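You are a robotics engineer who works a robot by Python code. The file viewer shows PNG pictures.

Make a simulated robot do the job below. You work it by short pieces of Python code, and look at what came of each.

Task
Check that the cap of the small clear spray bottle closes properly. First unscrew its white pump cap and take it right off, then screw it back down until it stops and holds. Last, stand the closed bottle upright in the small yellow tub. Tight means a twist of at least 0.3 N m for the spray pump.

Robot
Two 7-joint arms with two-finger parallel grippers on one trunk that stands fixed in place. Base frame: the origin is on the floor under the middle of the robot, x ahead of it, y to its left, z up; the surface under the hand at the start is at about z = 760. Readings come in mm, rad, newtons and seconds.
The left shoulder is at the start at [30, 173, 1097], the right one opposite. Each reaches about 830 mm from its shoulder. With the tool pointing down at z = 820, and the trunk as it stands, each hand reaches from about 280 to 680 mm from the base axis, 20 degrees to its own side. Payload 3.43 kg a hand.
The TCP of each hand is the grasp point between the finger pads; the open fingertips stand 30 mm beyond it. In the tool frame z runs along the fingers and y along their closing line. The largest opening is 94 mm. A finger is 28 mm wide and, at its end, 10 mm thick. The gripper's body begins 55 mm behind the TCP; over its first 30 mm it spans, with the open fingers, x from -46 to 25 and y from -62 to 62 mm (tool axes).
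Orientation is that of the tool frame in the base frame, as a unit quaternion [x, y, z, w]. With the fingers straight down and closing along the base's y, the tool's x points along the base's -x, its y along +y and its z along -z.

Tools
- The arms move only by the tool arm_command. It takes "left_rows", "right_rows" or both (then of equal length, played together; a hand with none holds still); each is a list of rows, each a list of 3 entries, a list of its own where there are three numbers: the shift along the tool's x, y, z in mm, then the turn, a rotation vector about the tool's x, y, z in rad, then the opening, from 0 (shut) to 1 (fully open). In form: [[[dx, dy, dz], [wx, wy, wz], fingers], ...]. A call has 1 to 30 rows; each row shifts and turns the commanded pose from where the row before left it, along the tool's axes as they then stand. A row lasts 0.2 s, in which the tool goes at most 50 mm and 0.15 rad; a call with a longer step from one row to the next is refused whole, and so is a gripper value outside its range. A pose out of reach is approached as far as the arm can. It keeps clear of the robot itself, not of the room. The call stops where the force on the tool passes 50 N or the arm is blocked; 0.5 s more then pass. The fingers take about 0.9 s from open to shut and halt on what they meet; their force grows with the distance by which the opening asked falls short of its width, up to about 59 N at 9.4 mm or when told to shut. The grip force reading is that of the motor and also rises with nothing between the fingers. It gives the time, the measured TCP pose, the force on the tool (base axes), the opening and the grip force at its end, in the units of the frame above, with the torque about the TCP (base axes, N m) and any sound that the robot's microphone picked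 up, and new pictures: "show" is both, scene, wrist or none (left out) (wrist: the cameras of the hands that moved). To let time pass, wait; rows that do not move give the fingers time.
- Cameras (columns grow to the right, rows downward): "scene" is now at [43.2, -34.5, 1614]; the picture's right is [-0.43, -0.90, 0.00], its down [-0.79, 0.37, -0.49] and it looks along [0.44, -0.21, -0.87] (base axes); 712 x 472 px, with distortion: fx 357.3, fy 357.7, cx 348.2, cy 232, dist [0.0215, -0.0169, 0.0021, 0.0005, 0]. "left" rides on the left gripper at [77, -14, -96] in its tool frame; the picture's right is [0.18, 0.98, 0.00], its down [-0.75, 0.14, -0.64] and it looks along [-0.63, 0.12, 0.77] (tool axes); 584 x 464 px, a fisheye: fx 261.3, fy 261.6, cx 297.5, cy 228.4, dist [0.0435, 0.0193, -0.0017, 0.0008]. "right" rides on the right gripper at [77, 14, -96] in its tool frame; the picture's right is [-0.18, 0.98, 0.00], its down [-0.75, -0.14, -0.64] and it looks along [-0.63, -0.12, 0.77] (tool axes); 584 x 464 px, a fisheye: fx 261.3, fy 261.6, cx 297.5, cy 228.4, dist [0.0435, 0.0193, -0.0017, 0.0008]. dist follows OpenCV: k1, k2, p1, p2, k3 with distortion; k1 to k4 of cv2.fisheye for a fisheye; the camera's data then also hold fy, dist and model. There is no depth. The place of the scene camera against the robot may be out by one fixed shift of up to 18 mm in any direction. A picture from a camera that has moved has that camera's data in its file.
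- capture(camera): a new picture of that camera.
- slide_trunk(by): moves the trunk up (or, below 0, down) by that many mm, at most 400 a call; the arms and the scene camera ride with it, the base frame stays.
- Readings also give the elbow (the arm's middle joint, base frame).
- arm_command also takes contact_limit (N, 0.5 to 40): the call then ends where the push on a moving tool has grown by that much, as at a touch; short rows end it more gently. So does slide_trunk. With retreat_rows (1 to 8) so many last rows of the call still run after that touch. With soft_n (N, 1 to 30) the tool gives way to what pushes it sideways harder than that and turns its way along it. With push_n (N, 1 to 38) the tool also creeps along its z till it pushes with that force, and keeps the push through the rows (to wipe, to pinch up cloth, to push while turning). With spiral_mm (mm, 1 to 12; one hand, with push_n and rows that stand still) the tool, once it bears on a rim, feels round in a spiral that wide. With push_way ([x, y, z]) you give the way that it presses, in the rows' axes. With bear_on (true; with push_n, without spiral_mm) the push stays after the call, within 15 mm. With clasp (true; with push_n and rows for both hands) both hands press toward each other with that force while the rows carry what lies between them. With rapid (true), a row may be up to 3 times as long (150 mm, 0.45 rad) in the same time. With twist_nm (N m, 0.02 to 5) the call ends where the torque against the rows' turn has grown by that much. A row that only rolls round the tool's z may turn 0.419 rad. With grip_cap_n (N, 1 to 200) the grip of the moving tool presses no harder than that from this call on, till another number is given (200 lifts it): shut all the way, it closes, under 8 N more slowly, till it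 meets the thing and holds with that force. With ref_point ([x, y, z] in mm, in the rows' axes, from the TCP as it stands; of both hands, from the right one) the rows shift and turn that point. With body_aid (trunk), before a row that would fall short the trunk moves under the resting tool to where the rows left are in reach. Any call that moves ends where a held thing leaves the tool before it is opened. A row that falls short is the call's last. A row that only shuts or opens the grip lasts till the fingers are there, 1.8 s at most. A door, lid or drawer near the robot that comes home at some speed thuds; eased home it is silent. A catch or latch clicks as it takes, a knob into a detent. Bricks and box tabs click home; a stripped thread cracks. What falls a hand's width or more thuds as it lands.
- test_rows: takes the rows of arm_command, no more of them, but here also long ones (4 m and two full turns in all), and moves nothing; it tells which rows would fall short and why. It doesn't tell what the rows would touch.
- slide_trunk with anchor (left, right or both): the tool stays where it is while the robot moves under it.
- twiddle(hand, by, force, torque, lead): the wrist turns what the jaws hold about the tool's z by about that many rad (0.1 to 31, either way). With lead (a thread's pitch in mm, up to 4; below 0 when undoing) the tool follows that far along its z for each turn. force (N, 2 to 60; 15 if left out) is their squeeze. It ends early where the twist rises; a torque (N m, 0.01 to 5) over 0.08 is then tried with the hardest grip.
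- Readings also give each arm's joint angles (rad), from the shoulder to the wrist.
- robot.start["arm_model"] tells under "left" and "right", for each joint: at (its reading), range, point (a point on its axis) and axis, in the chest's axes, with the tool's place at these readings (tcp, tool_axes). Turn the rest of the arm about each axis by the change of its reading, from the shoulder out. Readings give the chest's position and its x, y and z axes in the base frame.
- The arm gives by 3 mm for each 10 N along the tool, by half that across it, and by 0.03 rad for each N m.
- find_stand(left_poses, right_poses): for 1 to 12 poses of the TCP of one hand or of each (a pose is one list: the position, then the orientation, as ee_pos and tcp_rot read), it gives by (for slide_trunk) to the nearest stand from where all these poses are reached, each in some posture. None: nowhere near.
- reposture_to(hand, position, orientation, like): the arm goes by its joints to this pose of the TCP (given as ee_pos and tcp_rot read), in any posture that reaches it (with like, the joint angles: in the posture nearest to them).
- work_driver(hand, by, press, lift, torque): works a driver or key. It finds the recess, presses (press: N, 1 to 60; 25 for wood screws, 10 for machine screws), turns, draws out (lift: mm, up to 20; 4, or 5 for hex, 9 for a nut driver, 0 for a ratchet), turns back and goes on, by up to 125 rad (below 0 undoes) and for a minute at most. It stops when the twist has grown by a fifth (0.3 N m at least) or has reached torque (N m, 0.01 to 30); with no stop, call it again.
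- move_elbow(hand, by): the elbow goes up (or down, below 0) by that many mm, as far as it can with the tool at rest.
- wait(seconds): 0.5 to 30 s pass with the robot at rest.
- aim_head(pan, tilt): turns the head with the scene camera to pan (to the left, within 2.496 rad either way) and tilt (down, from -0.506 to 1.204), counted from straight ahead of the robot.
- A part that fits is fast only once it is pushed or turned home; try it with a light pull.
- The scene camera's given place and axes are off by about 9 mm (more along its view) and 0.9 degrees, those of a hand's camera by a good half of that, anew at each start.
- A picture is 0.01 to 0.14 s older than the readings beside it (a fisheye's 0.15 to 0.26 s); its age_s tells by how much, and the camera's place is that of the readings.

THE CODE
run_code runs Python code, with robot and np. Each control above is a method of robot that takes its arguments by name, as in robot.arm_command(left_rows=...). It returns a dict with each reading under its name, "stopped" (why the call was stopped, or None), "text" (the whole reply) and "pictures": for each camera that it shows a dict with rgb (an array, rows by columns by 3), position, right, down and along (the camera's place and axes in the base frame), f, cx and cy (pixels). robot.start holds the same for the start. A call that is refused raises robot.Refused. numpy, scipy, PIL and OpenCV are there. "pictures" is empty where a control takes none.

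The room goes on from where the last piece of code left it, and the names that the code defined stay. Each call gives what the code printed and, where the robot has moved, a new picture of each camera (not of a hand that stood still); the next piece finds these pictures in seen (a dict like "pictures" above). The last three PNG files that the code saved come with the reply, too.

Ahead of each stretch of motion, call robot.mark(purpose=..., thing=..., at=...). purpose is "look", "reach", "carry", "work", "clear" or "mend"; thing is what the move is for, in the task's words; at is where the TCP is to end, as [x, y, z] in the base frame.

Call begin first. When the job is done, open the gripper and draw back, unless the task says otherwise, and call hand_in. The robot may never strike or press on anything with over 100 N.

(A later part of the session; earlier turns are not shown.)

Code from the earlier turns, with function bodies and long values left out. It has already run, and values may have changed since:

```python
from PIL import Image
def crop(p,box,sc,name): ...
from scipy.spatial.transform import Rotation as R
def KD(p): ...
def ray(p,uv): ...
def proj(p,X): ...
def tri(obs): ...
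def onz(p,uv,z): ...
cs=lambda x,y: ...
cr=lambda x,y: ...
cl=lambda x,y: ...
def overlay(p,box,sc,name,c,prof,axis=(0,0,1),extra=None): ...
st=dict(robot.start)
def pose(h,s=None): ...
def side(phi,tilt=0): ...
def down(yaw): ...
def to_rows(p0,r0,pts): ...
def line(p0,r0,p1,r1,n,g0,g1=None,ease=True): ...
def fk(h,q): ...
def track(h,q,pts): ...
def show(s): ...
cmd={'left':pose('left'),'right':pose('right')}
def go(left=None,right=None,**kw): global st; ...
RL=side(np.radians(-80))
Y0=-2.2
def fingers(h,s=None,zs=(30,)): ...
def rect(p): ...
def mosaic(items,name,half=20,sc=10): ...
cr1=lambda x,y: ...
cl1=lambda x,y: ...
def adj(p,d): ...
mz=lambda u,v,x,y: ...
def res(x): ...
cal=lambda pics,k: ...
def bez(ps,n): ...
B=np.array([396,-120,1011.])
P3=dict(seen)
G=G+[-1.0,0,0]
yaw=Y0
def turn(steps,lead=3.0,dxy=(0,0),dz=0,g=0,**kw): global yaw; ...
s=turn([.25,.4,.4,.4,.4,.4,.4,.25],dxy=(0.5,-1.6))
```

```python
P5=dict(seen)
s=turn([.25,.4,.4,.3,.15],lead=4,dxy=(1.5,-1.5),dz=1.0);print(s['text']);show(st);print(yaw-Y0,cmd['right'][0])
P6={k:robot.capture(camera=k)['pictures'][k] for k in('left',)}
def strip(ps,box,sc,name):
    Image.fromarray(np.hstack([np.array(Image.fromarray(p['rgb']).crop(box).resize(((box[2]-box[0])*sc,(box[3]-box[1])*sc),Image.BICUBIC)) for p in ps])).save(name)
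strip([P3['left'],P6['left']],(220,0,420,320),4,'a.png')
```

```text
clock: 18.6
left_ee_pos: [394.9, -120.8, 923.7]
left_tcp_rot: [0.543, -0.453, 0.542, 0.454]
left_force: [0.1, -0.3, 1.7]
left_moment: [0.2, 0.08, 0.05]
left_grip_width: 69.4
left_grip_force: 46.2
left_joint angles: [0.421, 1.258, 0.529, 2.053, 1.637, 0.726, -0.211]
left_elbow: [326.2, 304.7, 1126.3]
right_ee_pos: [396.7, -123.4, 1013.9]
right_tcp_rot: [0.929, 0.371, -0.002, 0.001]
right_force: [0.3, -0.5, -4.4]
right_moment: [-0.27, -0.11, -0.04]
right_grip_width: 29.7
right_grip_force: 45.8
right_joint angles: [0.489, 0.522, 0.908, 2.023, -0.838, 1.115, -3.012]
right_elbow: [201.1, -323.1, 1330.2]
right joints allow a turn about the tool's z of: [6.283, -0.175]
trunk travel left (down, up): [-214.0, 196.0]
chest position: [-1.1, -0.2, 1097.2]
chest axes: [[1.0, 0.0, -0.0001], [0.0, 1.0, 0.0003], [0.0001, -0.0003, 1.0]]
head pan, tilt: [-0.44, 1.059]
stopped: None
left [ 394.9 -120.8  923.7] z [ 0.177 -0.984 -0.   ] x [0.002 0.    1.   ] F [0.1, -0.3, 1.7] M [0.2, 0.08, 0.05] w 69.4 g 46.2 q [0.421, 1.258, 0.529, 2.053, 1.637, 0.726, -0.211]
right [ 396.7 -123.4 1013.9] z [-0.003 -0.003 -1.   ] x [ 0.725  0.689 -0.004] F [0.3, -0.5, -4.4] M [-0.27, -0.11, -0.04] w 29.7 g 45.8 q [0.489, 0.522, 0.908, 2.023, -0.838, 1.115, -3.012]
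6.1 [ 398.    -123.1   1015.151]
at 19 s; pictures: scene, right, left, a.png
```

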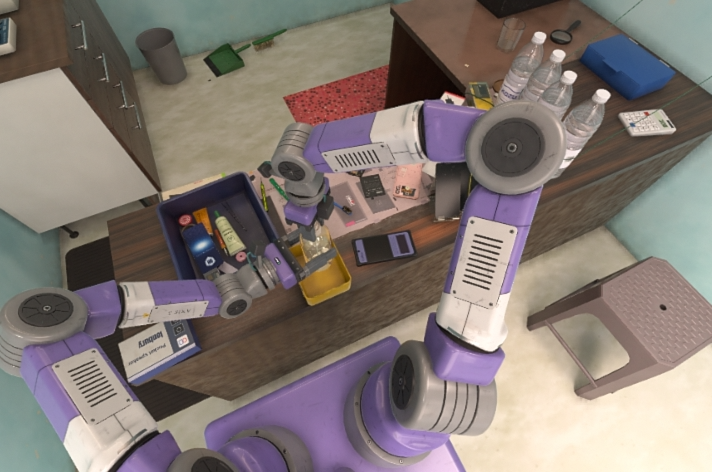

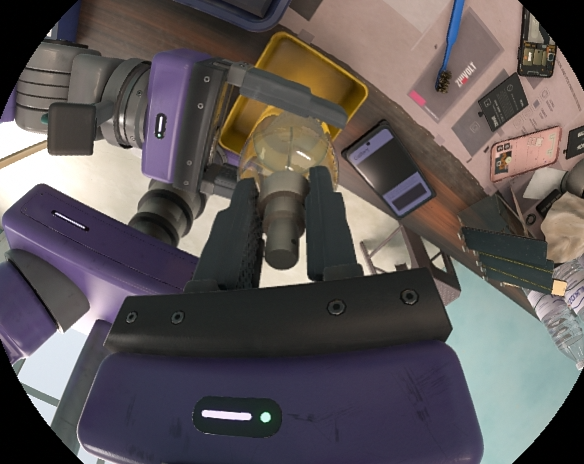

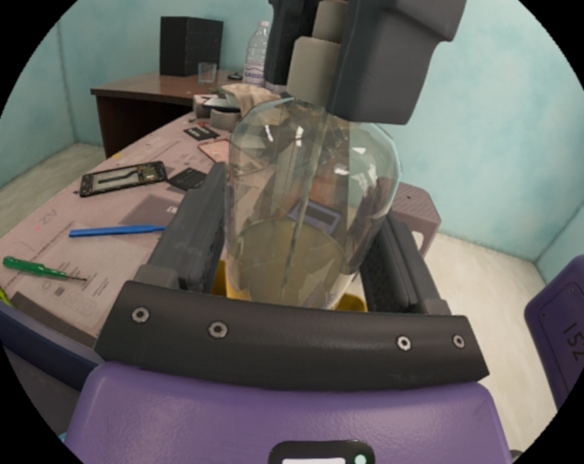

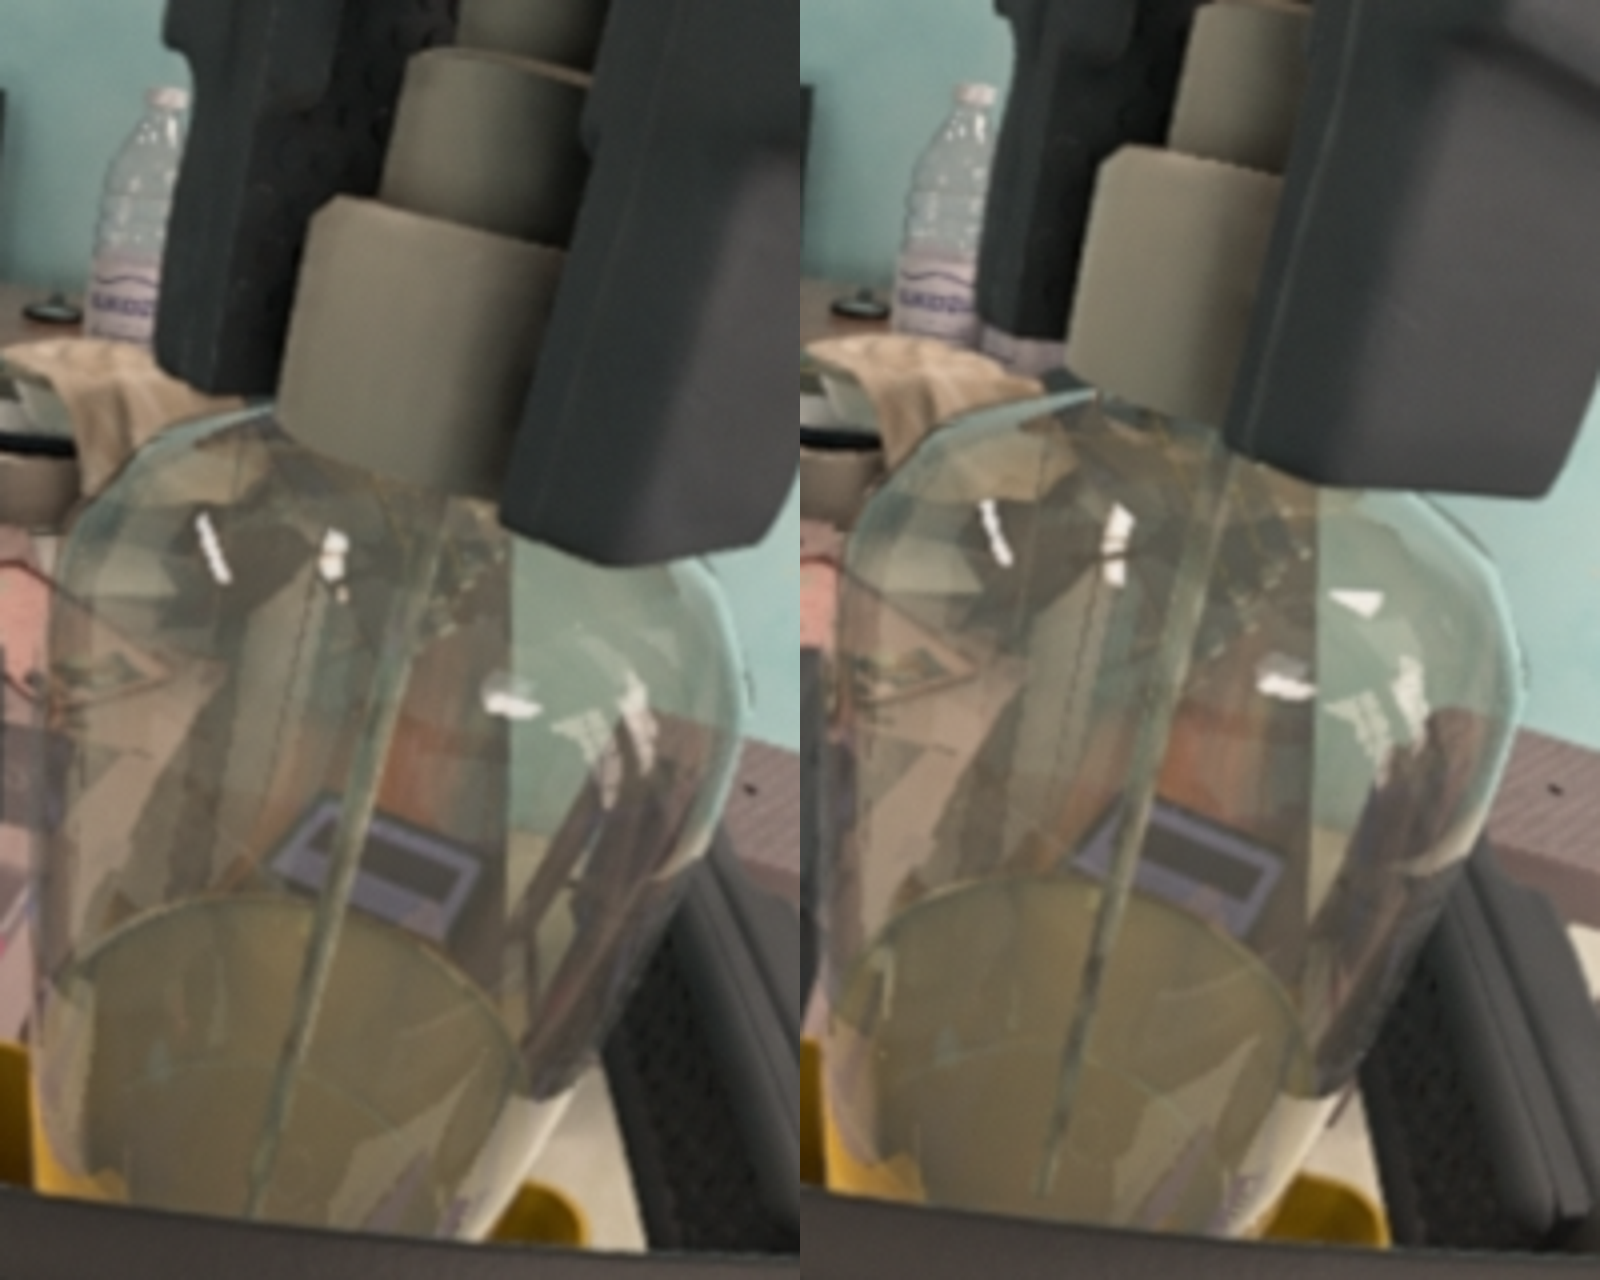

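```python
s6=dict(st)
robot.mark(purpose='work',thing='unscrew the white pump cap (wind back for a new grip)',at=cmd['right'][0].tolist())
go(right=[(*cmd['right'],0.45)])
s=turn([-.2]+[-.4]*14+[-.3,-.183],lead=0,dz=-1.0,g=0.45);print(s['text']);show(st);print(yaw-Y0,cmd['right'][0])
P7={k:robot.capture(camera=k)['pictures'][k] for k in('left','right')}
strip([P6['left'],P7['left']],(220,0,420,320),4,'a.png')
strip([P3['right'],P7['right']],(210,90,370,290),5,'b.png')
```

```text
clock: 23.5
left_ee_pos: [394.8, -120.6, 923.4]
left_tcp_rot: [0.542, -0.452, 0.544, 0.454]
left_force: [0.1, 0.1, -0.3]
left_moment: [0.02, -0.01, -0.01]
left_grip_width: 69.4
left_grip_force: 46.6
left_joint angles: [0.422, 1.262, 0.527, 2.051, 1.632, 0.731, -0.213]
left_elbow: [326.6, 302.4, 1127.9]
right_ee_pos: [397.0, -122.6, 1012.9]
right_tcp_rot: [0.93, 0.368, 0.0, -0.003]
right_force: [-0.5, 0.8, -0.6]
right_moment: [0.0, -0.02, 0.01]
right_grip_width: 43.0
right_grip_force: 0.0
right_joint angles: [-0.443, 0.374, -0.25, 2.021, -0.328, 0.859, 2.824]
right_elbow: [167.8, -220.3, 1386.8]
right joints allow a turn about the tool's z of: [1.571, -6.283]
trunk travel left (down, up): [-214.0, 196.0]
chest position: [-1.0, -0.1, 1097.3]
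chest axes: [[1.0, 0.0, -0.0002], [0.0, 1.0, 0.0001], [0.0002, -0.0001, 1.0]]
head pan, tilt: [-0.44, 1.059]
stopped: None
left [ 394.8 -120.6  923.4] z [ 0.179 -0.984  0.004] x [-0.     0.004  1.   ] F [0.1, 0.1, -0.3] M [0.02, -0.01, -0.01] w 69.4 g 46.6 q [0.422, 1.262, 0.527, 2.051, 1.632, 0.731, -0.213]
right [ 397.  -122.6 1012.9] z [-0.002  0.006 -1.   ] x [0.729 0.684 0.002] F [-0.5, 0.8, -0.6] M [0.0, -0.02, 0.01] w 43.0 g 0.0 q [-0.443, 0.374, -0.25, 2.021, -0.328, 0.859, 2.824]
-0.18299999999999983 [ 398.    -123.1   1014.151]
at 23 s; pictures: scene, right, left, a.png, b.png
```

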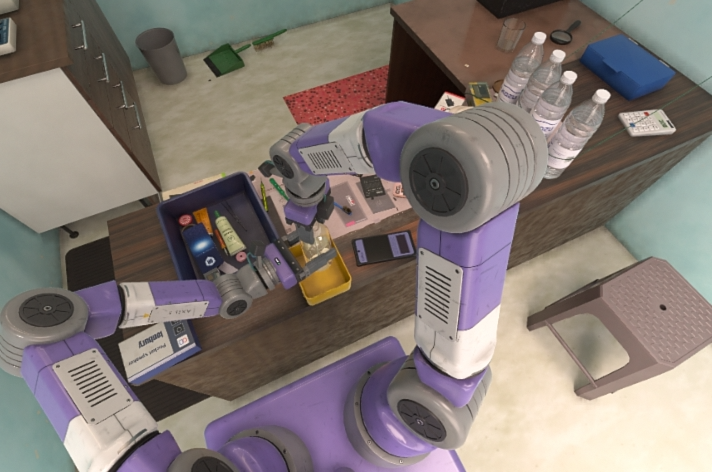

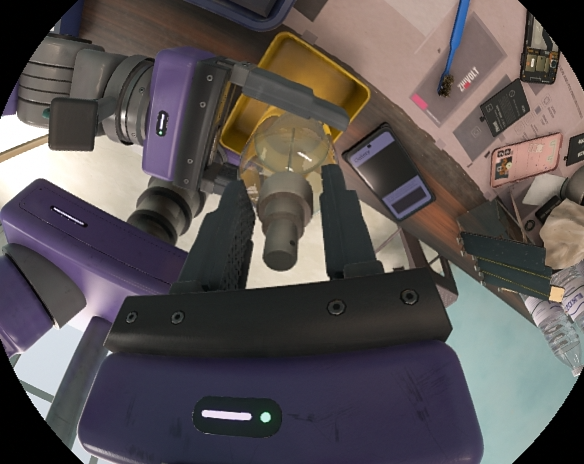

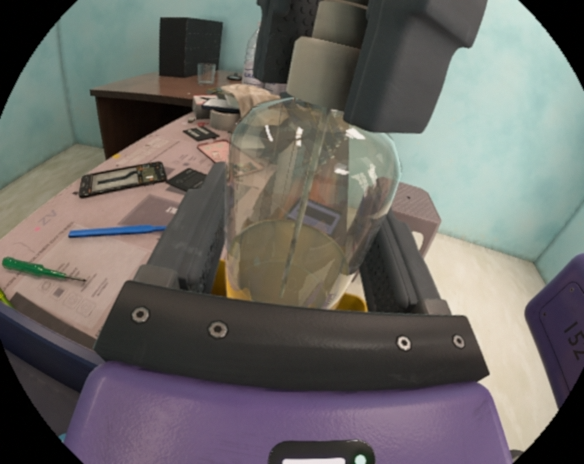

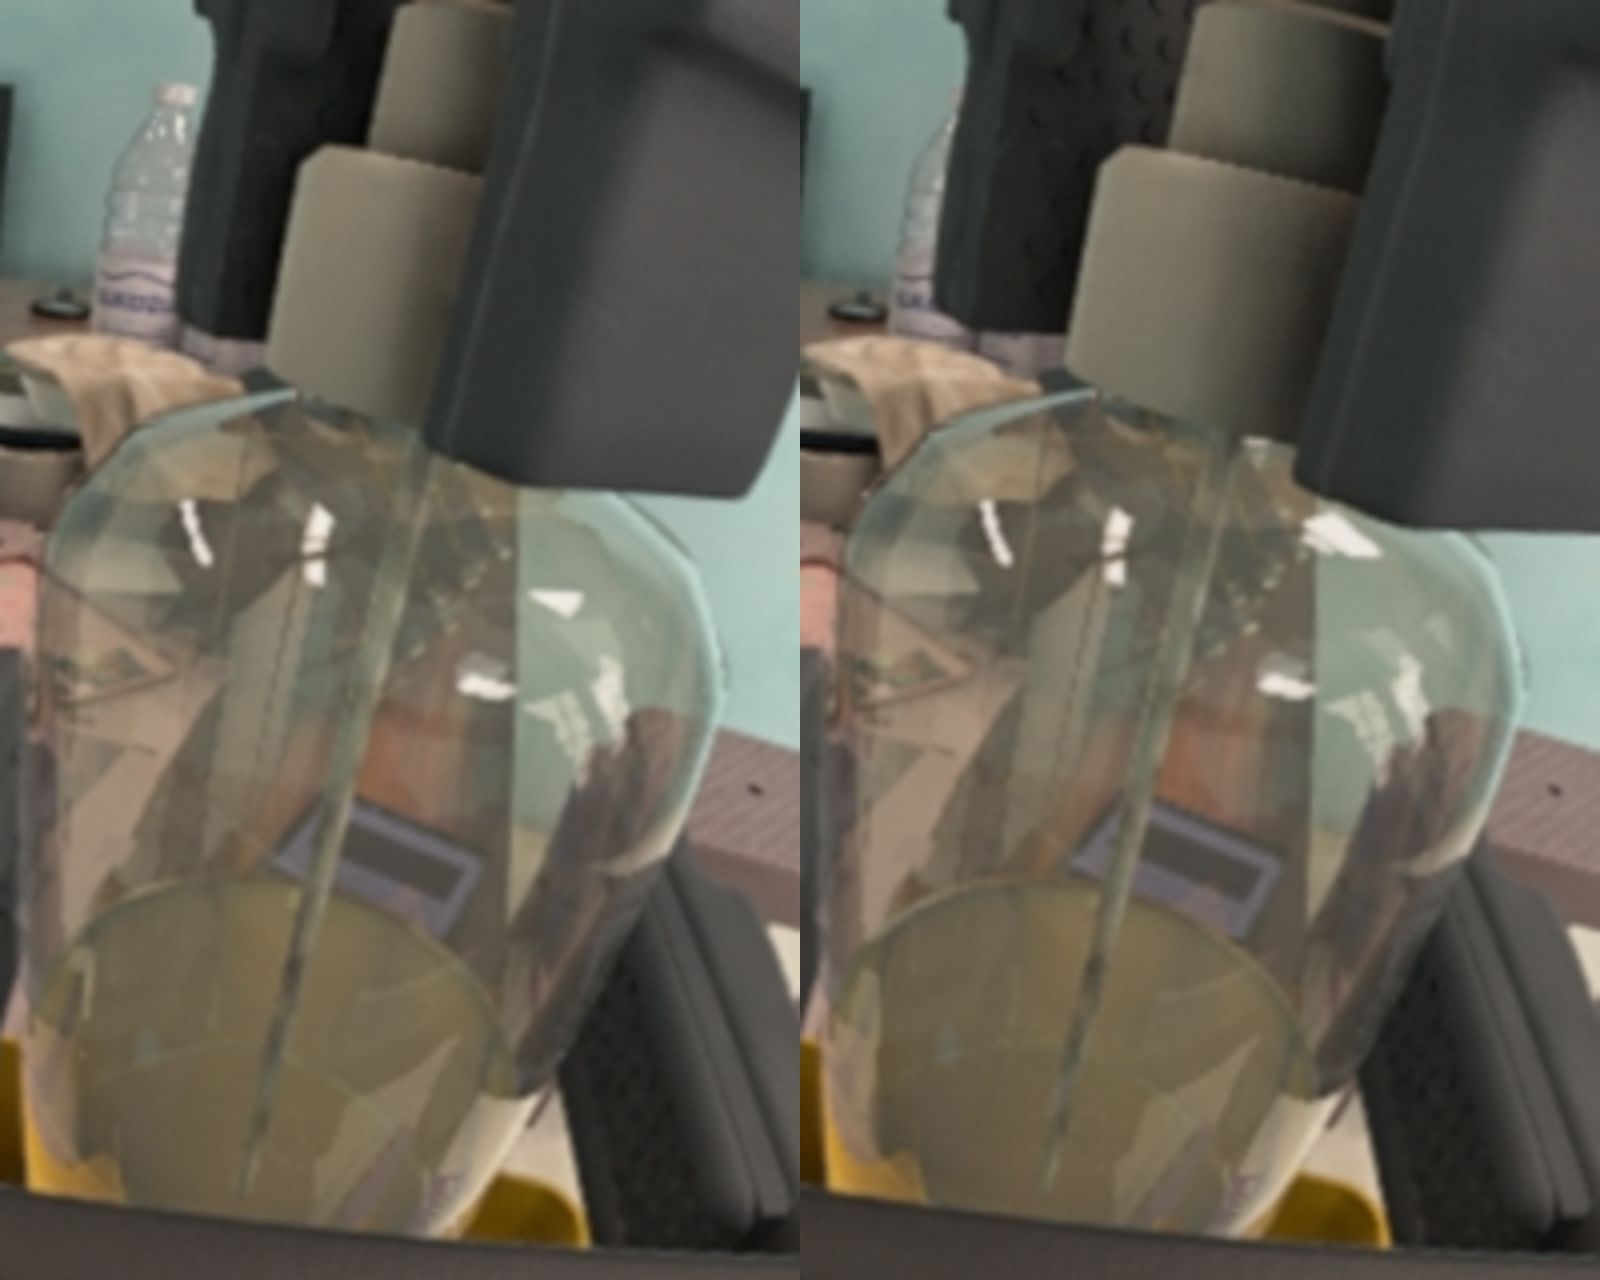

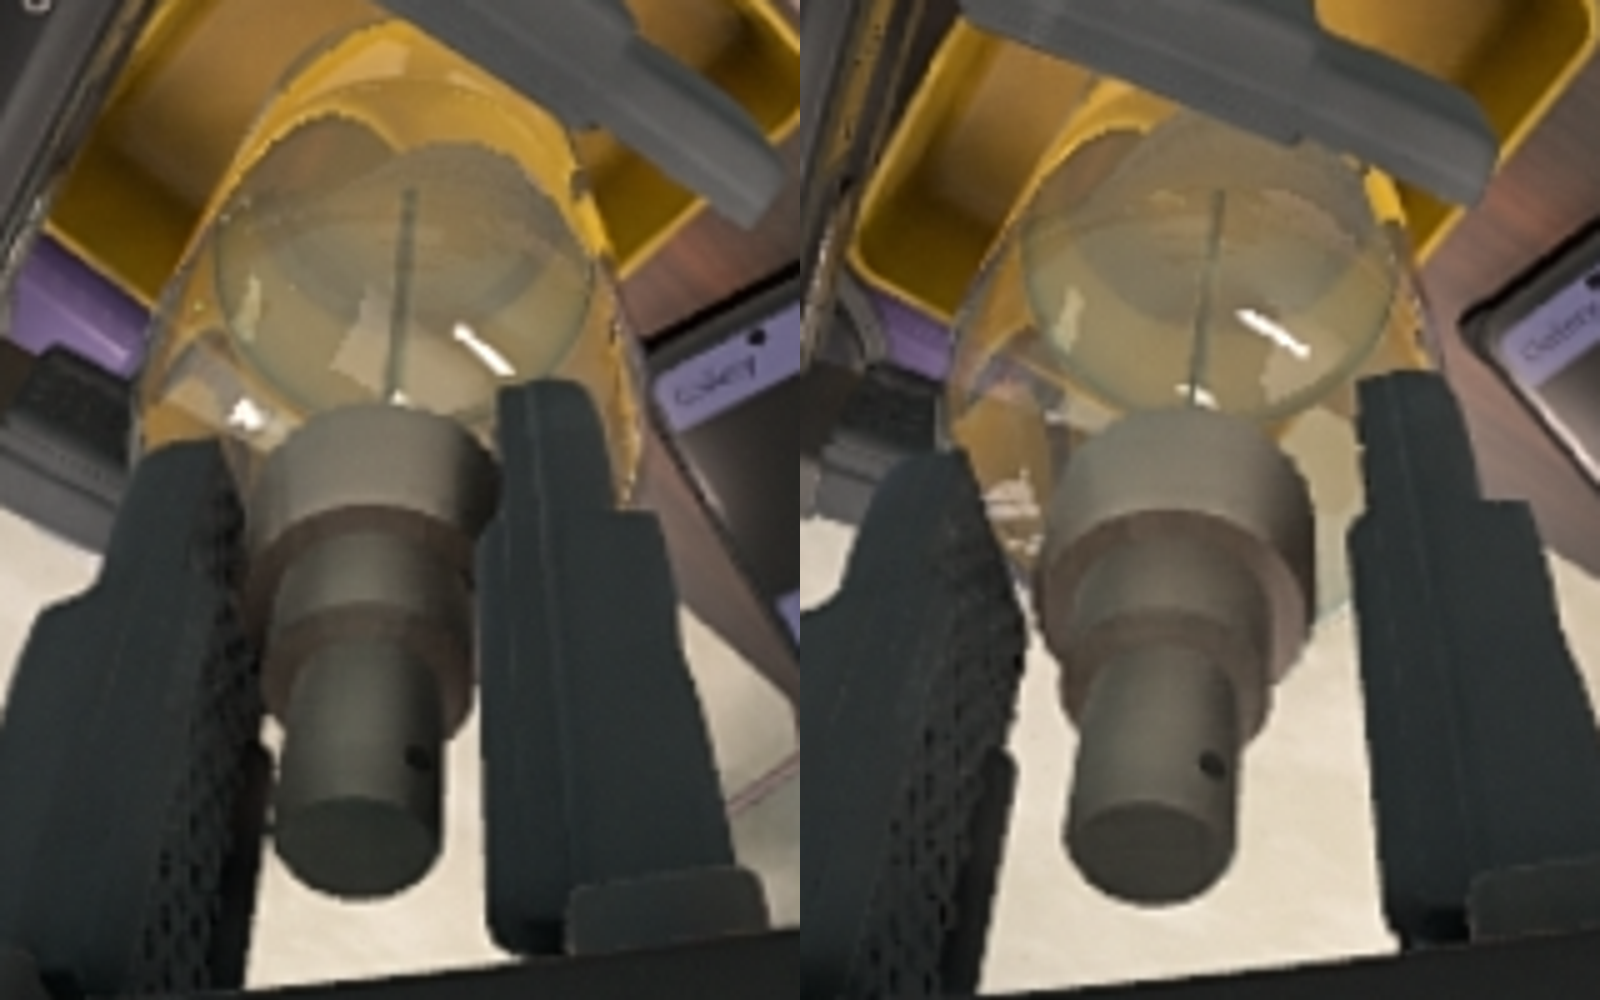

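```python
TILT=R.from_rotvec([-0.008,-0.004,0])
def down(yaw): return TILT*R.from_euler('z',yaw)*R.from_quat([0,1,0,0])
robot.mark(purpose='work',thing='unscrew the white pump cap',at=(cmd['right'][0]+[0,0,5]).tolist())
p=cmd['right'][0].copy()
go(right=[(p,down(yaw),0.41),(p,down(yaw),0)]);show(st)
Y1=yaw;B1=p.copy()
s=turn([.2,.4,.4,.4,.4,.25],lead=4,dz=2.0);print(s['text']);show(st);print(yaw-Y1,cmd['right'][0])
```

```text
stopped: None
left [ 394.9 -120.5  923.3] z [ 0.177 -0.984  0.004] x [0.002 0.004 1.   ] F [-0.4, 0.2, -0.7] M [0.0, 0.04, -0.04] w 69.4 g 46.6 q [0.421, 1.262, 0.527, 2.051, 1.632, 0.73, -0.211]
right [ 396.9 -122.6 1012.8] z [ 0.    -0.006 -1.   ] x [ 0.729  0.684 -0.004] F [-0.1, 1.0, 0.3] M [0.0, 0.01, -0.02] w 29.5 g 45.7 q [-0.456, 0.377, -0.253, 2.025, -0.342, 0.859, 2.84]
clock: 26.3
left_ee_pos: [395.3, -120.4, 924.0]
left_tcp_rot: [0.542, -0.452, 0.543, 0.455]
left_force: [1.6, -0.1, -0.6]
left_moment: [-0.03, 0.09, 0.07]
left_grip_width: 69.4
left_grip_force: 46.7
left_joint angles: [0.422, 1.262, 0.527, 2.051, 1.634, 0.731, -0.211]
left_elbow: [326.6, 302.4, 1127.9]
right_ee_pos: [395.6, -121.8, 1015.0]
right_tcp_rot: [0.165, 0.986, -0.004, 0.002]
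right_force: [-2.1, 0.1, -1.7]
right_moment: [0.02, 0.12, 0.01]
right_grip_width: 29.5
right_grip_force: 45.4
right_joint angles: [-0.157, 0.36, 0.105, 2.03, -0.494, 0.909, 0.925]
right_elbow: [175.4, -248.6, 1378.5]
right joints allow a turn about the tool's z of: [3.491, -4.538]
trunk travel left (down, up): [-214.0, 196.0]
chest position: [-1.1, 0.0, 1097.3]
chest axes: [[1.0, 0.0, 0.0], [0.0, 1.0, 0.0], [0.0, 0.0, 1.0]]
head pan, tilt: [-0.44, 1.059]
stopped: None
left [ 395.3 -120.4  924. ] z [ 0.177 -0.984  0.004] x [0.002 0.004 1.   ] F [1.6, -0.1, -0.6] M [-0.03, 0.09, 0.07] w 69.4 g 46.7 q [0.422, 1.262, 0.527, 2.051, 1.634, 0.731, -0.211]
right [ 395.6 -121.8 1015. ] z [ 0.003 -0.009 -1.   ] x [-0.946  0.326 -0.005] F [-2.1, 0.1, -1.7] M [0.02, 0.12, 0.01] w 29.5 g 45.4 q [-0.157, 0.36, 0.105, 2.03, -0.494, 0.909, 0.925]
2.05 [ 398.    -123.1   1017.456]
at 26 s; pictures: scene, right, left
```

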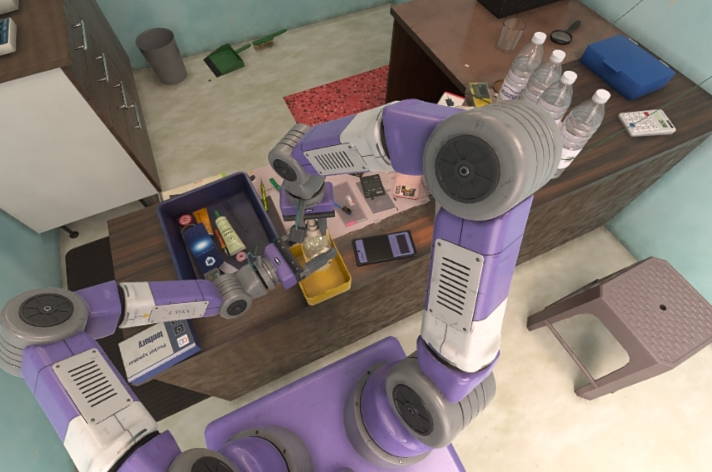

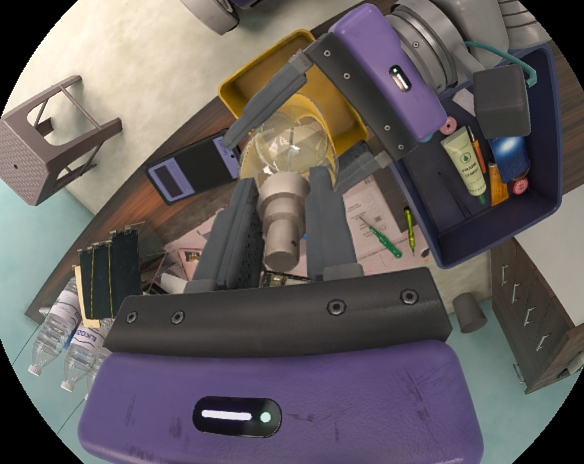

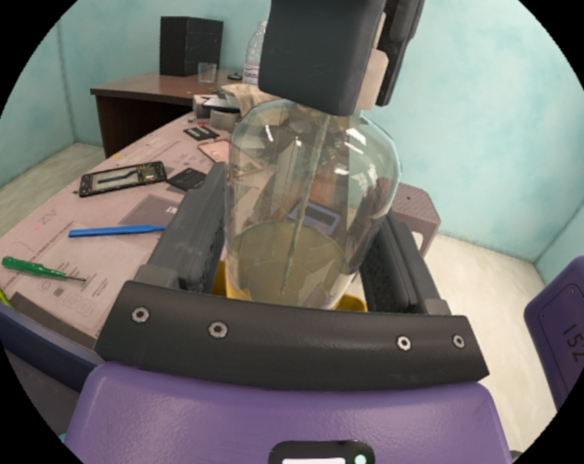

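```python
P8=dict(seen)
s=turn([.25,.4,.4,.4,.25],lead=4,dz=1.5,dxy=(-.5,0));print(s['text']);show(st);print(yaw-Y1,cmd['right'][0])
```

```text
clock: 27.8
left_ee_pos: [395.1, -118.8, 924.8]
left_tcp_rot: [0.541, -0.453, 0.543, 0.455]
left_force: [-0.4, 0.4, 0.0]
left_moment: [-0.02, 0.01, 0.0]
left_grip_width: 69.4
left_grip_force: 46.6
left_joint angles: [0.421, 1.264, 0.525, 2.051, 1.632, 0.73, -0.213]
left_elbow: [326.6, 302.4, 1127.9]
right_ee_pos: [397.5, -123.2, 1018.8]
right_tcp_rot: [-0.634, 0.774, -0.004, -0.001]
right_force: [-0.3, 0.5, -0.8]
right_moment: [-0.02, -0.01, 0.02]
right_grip_width: 29.5
right_grip_force: 45.5
right_joint angles: [0.113, 0.384, 0.431, 2.018, -0.616, 0.977, -0.672]
right_elbow: [181.2, -273.1, 1367.1]
right joints allow a turn about the tool's z of: [5.236, -2.793]
trunk travel left (down, up): [-214.0, 196.0]
chest position: [-1.1, 0.0, 1097.6]
chest axes: [[1.0, 0.0, -0.0001], [0.0, 1.0, 0.0], [0.0001, 0.0, 1.0]]
head pan, tilt: [-0.44, 1.059]
stopped: None
left [ 395.1 -118.8  924.8] z [ 0.175 -0.985  0.004] x [-0.     0.004  1.   ] F [-0.4, 0.4, 0.0] M [-0.02, 0.01, 0.0] w 69.4 g 46.6 q [0.421, 1.264, 0.525, 2.051, 1.632, 0.73, -0.213]
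right [ 397.5 -123.2 1018.8] z [ 0.004 -0.007 -1.   ] x [-0.197 -0.98   0.007] F [-0.3, 0.5, -0.8] M [-0.02, -0.01, 0.02] w 29.5 g 45.5 q [0.113, 0.384, 0.431, 2.018, -0.616, 0.977, -0.672]
3.75 [ 397.5   -123.1   1020.039]
at 28 s; pictures: scene, right, left
```

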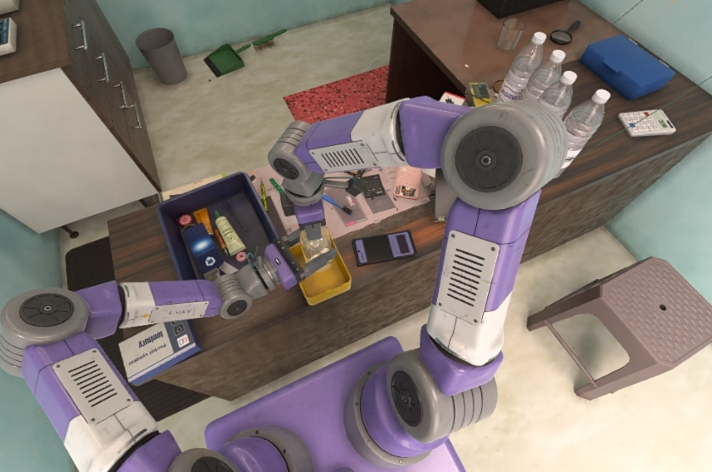

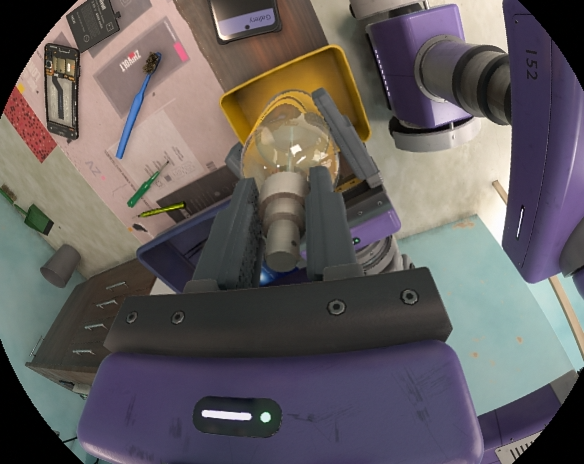

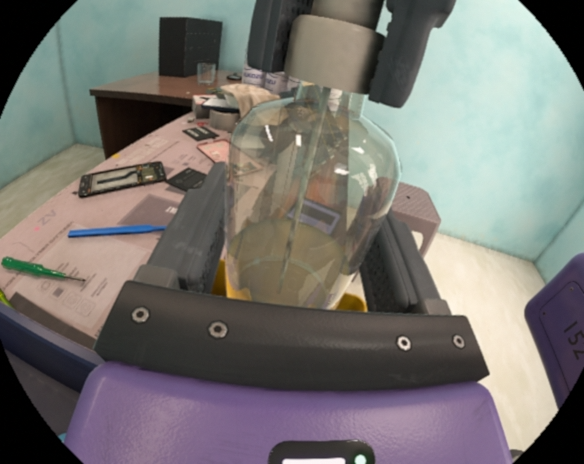

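```python
P9=dict(seen);s9=dict(st)
B2=cmd['right'][0].copy();up=TILT.apply([0,0,1]);rr=down(yaw)
robot.mark(purpose='work',thing='take the white pump cap right off',at=(B2+148*up).tolist())
s=go(right=line(B2,rr,B2+12*up,rr,3,0),contact_limit=6);show(st)
if not s['stopped'] and st['right_force'][2]>-3:
    s=go(right=line(*cmd['right'],B2+148*up,rr,10,0));show(st)
print(s['text'])
```

```text
stopped: None
left [ 395.5 -118.7  925.1] z [ 0.178 -0.984  0.003] x [0.001 0.003 1.   ] F [0.4, -1.1, 0.9] M [0.03, 0.01, 0.0] w 69.4 g 46.6 q [0.422, 1.262, 0.527, 2.049, 1.632, 0.731, -0.213]
right [ 397.1 -121.9 1030.5] z [ 0.003 -0.007 -1.   ] x [-0.204 -0.979  0.007] F [-0.5, -0.7, 0.2] M [0.03, -0.01, -0.02] w 29.5 g 45.9 q [0.11, 0.367, 0.442, 2.004, -0.595, 1.009, -0.681]
stopped: None
left [ 395.4 -118.7  925.1] z [ 0.176 -0.984  0.003] x [0.001 0.003 1.   ] F [-0.2, -0.5, 0.5] M [0.0, 0.0, 0.01] w 69.4 g 46.3 q [0.422, 1.262, 0.527, 2.049, 1.632, 0.731, -0.213]
right [ 396.6 -122.9 1165.2] z [ 0.003 -0.007 -1.   ] x [-0.204 -0.979  0.007] F [-0.4, 0.0, -0.3] M [0.03, 0.0, 0.03] w 29.5 g 45.2 q [0.054, 0.23, 0.508, 1.717, -0.44, 1.401, -0.805]
clock: 31.2
left_ee_pos: [395.4, -118.7, 925.1]
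left_tcp_rot: [0.542, -0.453, 0.543, 0.455]
left_force: [-0.2, -0.5, 0.5]
left_moment: [0.0, 0.0, 0.01]
left_grip_width: 69.4
left_grip_force: 46.3
left_joint angles: [0.422, 1.262, 0.527, 2.049, 1.632, 0.731, -0.213]
left_elbow: [326.6, 302.4, 1127.9]
right_ee_pos: [396.6, -122.9, 1165.2]
right_tcp_rot: [-0.631, 0.776, -0.004, -0.001]
right_force: [-0.4, 0.0, -0.3]
right_moment: [0.03, 0.0, 0.03]
right_grip_width: 29.5
right_grip_force: 45.2
right_joint angles: [0.054, 0.23, 0.508, 1.717, -0.44, 1.401, -0.805]
right_elbow: [132.6, -267.2, 1388.7]
right joints allow a turn about the tool's z of: [3.84, -2.269]
trunk travel left (down, up): [-214.0, 196.0]
chest position: [-1.1, 0.0, 1097.6]
chest axes: [[1.0, 0.0, -0.0001], [0.0, 1.0, 0.0], [0.0001, 0.0, 1.0]]
head pan, tilt: [-0.44, 1.059]
at 31 s; pictures: scene, right
```

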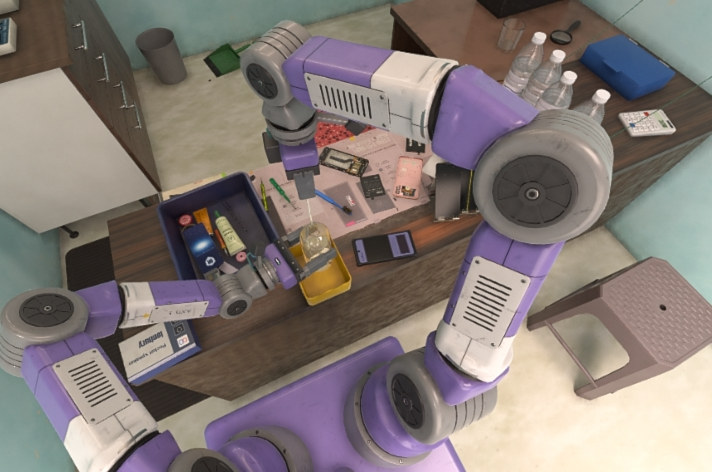

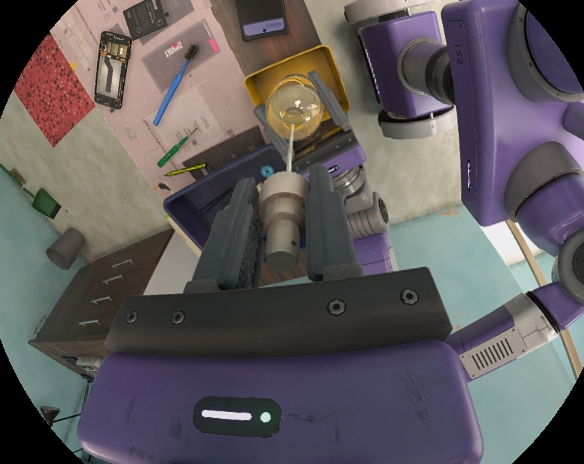

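```python
P10={k:robot.capture(camera=k)['pictures'][k] for k in('left','right')}
strip([P9['left'],P10['left']],(250,0,410,170),5,'a.png')
crop(P10['right'],(250,60,340,190),8,'b.png')
```

```text
at 31 s; pictures: a.png, b.png
```

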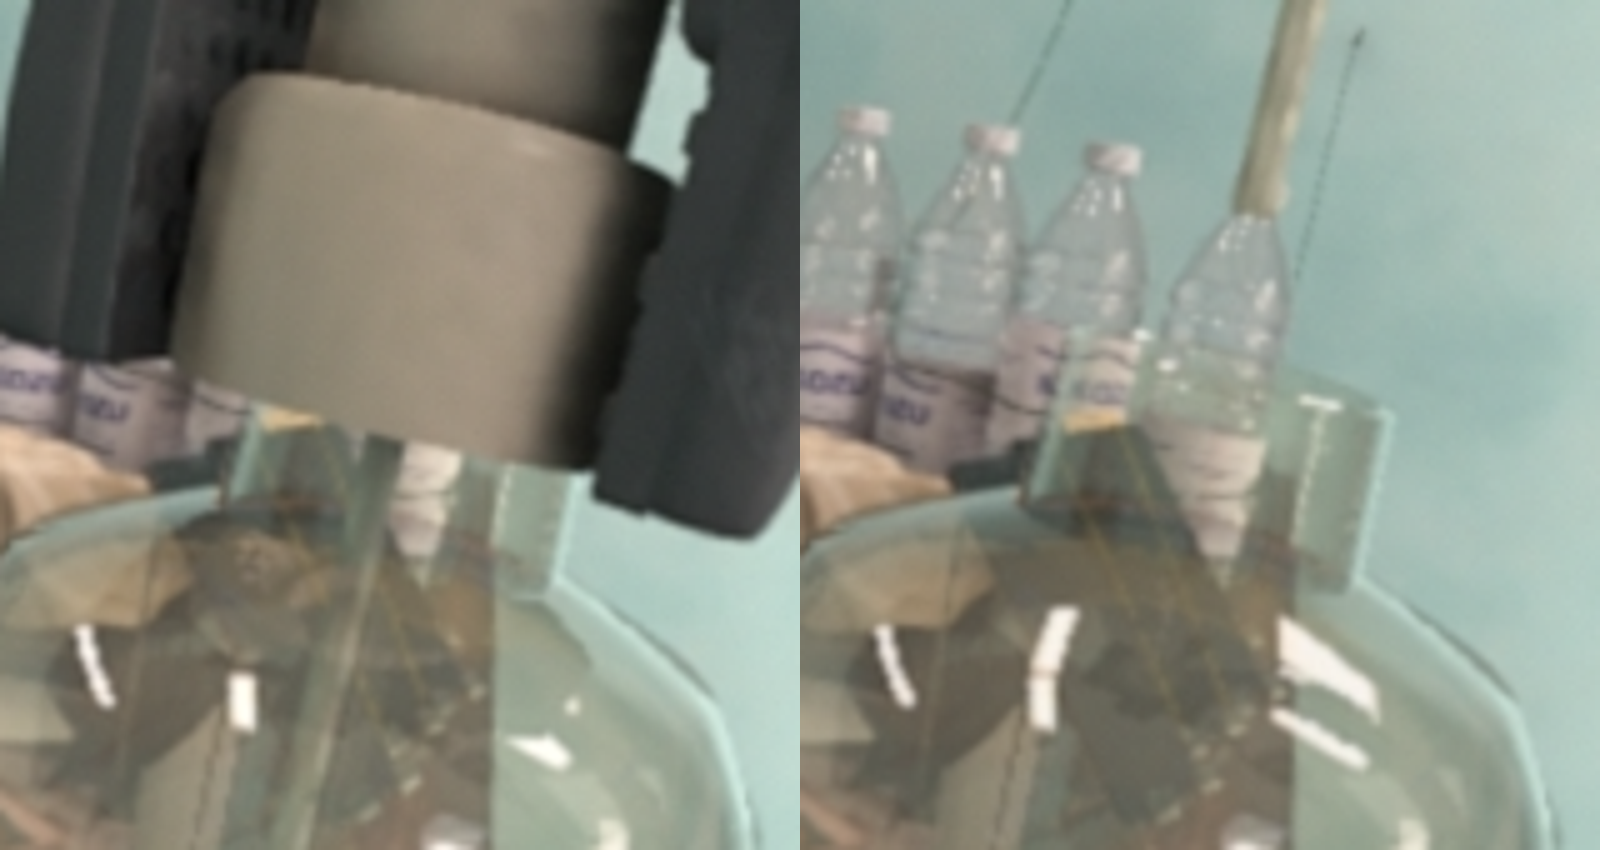

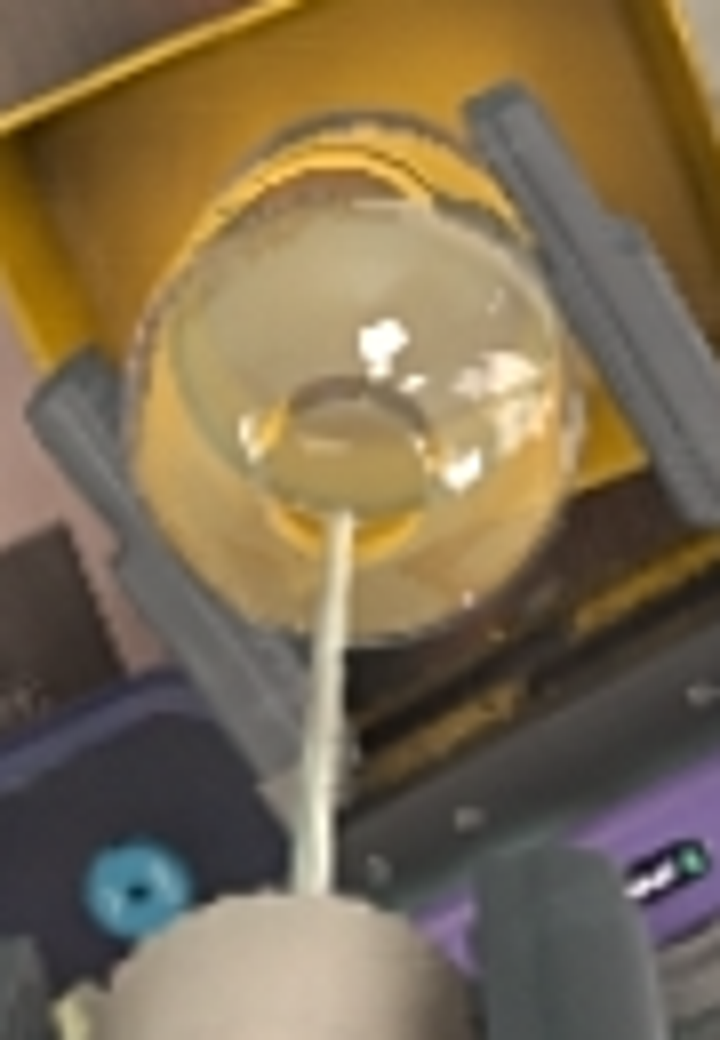

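```python
Lc,Rc=cal(P10,'left'),cal(P10,'right')
neck=tri([(Lc,(335.9,73.5)),(Rc,(293.2,119.2))]);tip=tri([(Lc,(340.9,41.5)),(Rc,(292.4,123.6))]);print(neck,tip,tip[0]-neck[0])
assert np.linalg.norm((tip[0]-neck[0])[:2])<5
B3=B2+[-1.6,0,0]
robot.mark(purpose='carry',thing='white pump cap back onto the neck',at=B3.tolist())
s=go(right=line(*cmd['right'],B3+10*up,rr,12,0));show(st)
P11={k:robot.capture(camera=k)['pictures'][k] for k in('left','right')}
strip([P7['left'],P11['left']],(250,0,410,170),5,'a.png')
strip([P7['right'],P11['right']],(210,80,370,280),5,'b.png')
```

```text
(array([ 396.054, -123.964,  990.44 ]), [0.4, 0.4]) (array([ 397.021, -122.79 , 1001.612]), [0.5, 0.5]) [ 0.967  1.174 11.171]
stopped: None
left [ 395.5 -118.7  925.1] z [ 0.179 -0.984  0.004] x [-0.     0.004  1.   ] F [-0.1, 0.0, 0.4] M [0.02, 0.01, 0.01] w 69.4 g 46.1 q [0.422, 1.262, 0.527, 2.051, 1.632, 0.731, -0.213]
right [ 395.8 -122.9 1026.6] z [ 0.003 -0.007 -1.   ] x [-0.204 -0.979  0.007] F [0.0, -0.4, 0.3] M [-0.02, -0.01, 0.01] w 29.5 g 45.6 q [0.094, 0.361, 0.415, 2.014, -0.59, 0.995, -0.686]
at 34 s; pictures: scene, right, a.png, b.png
```

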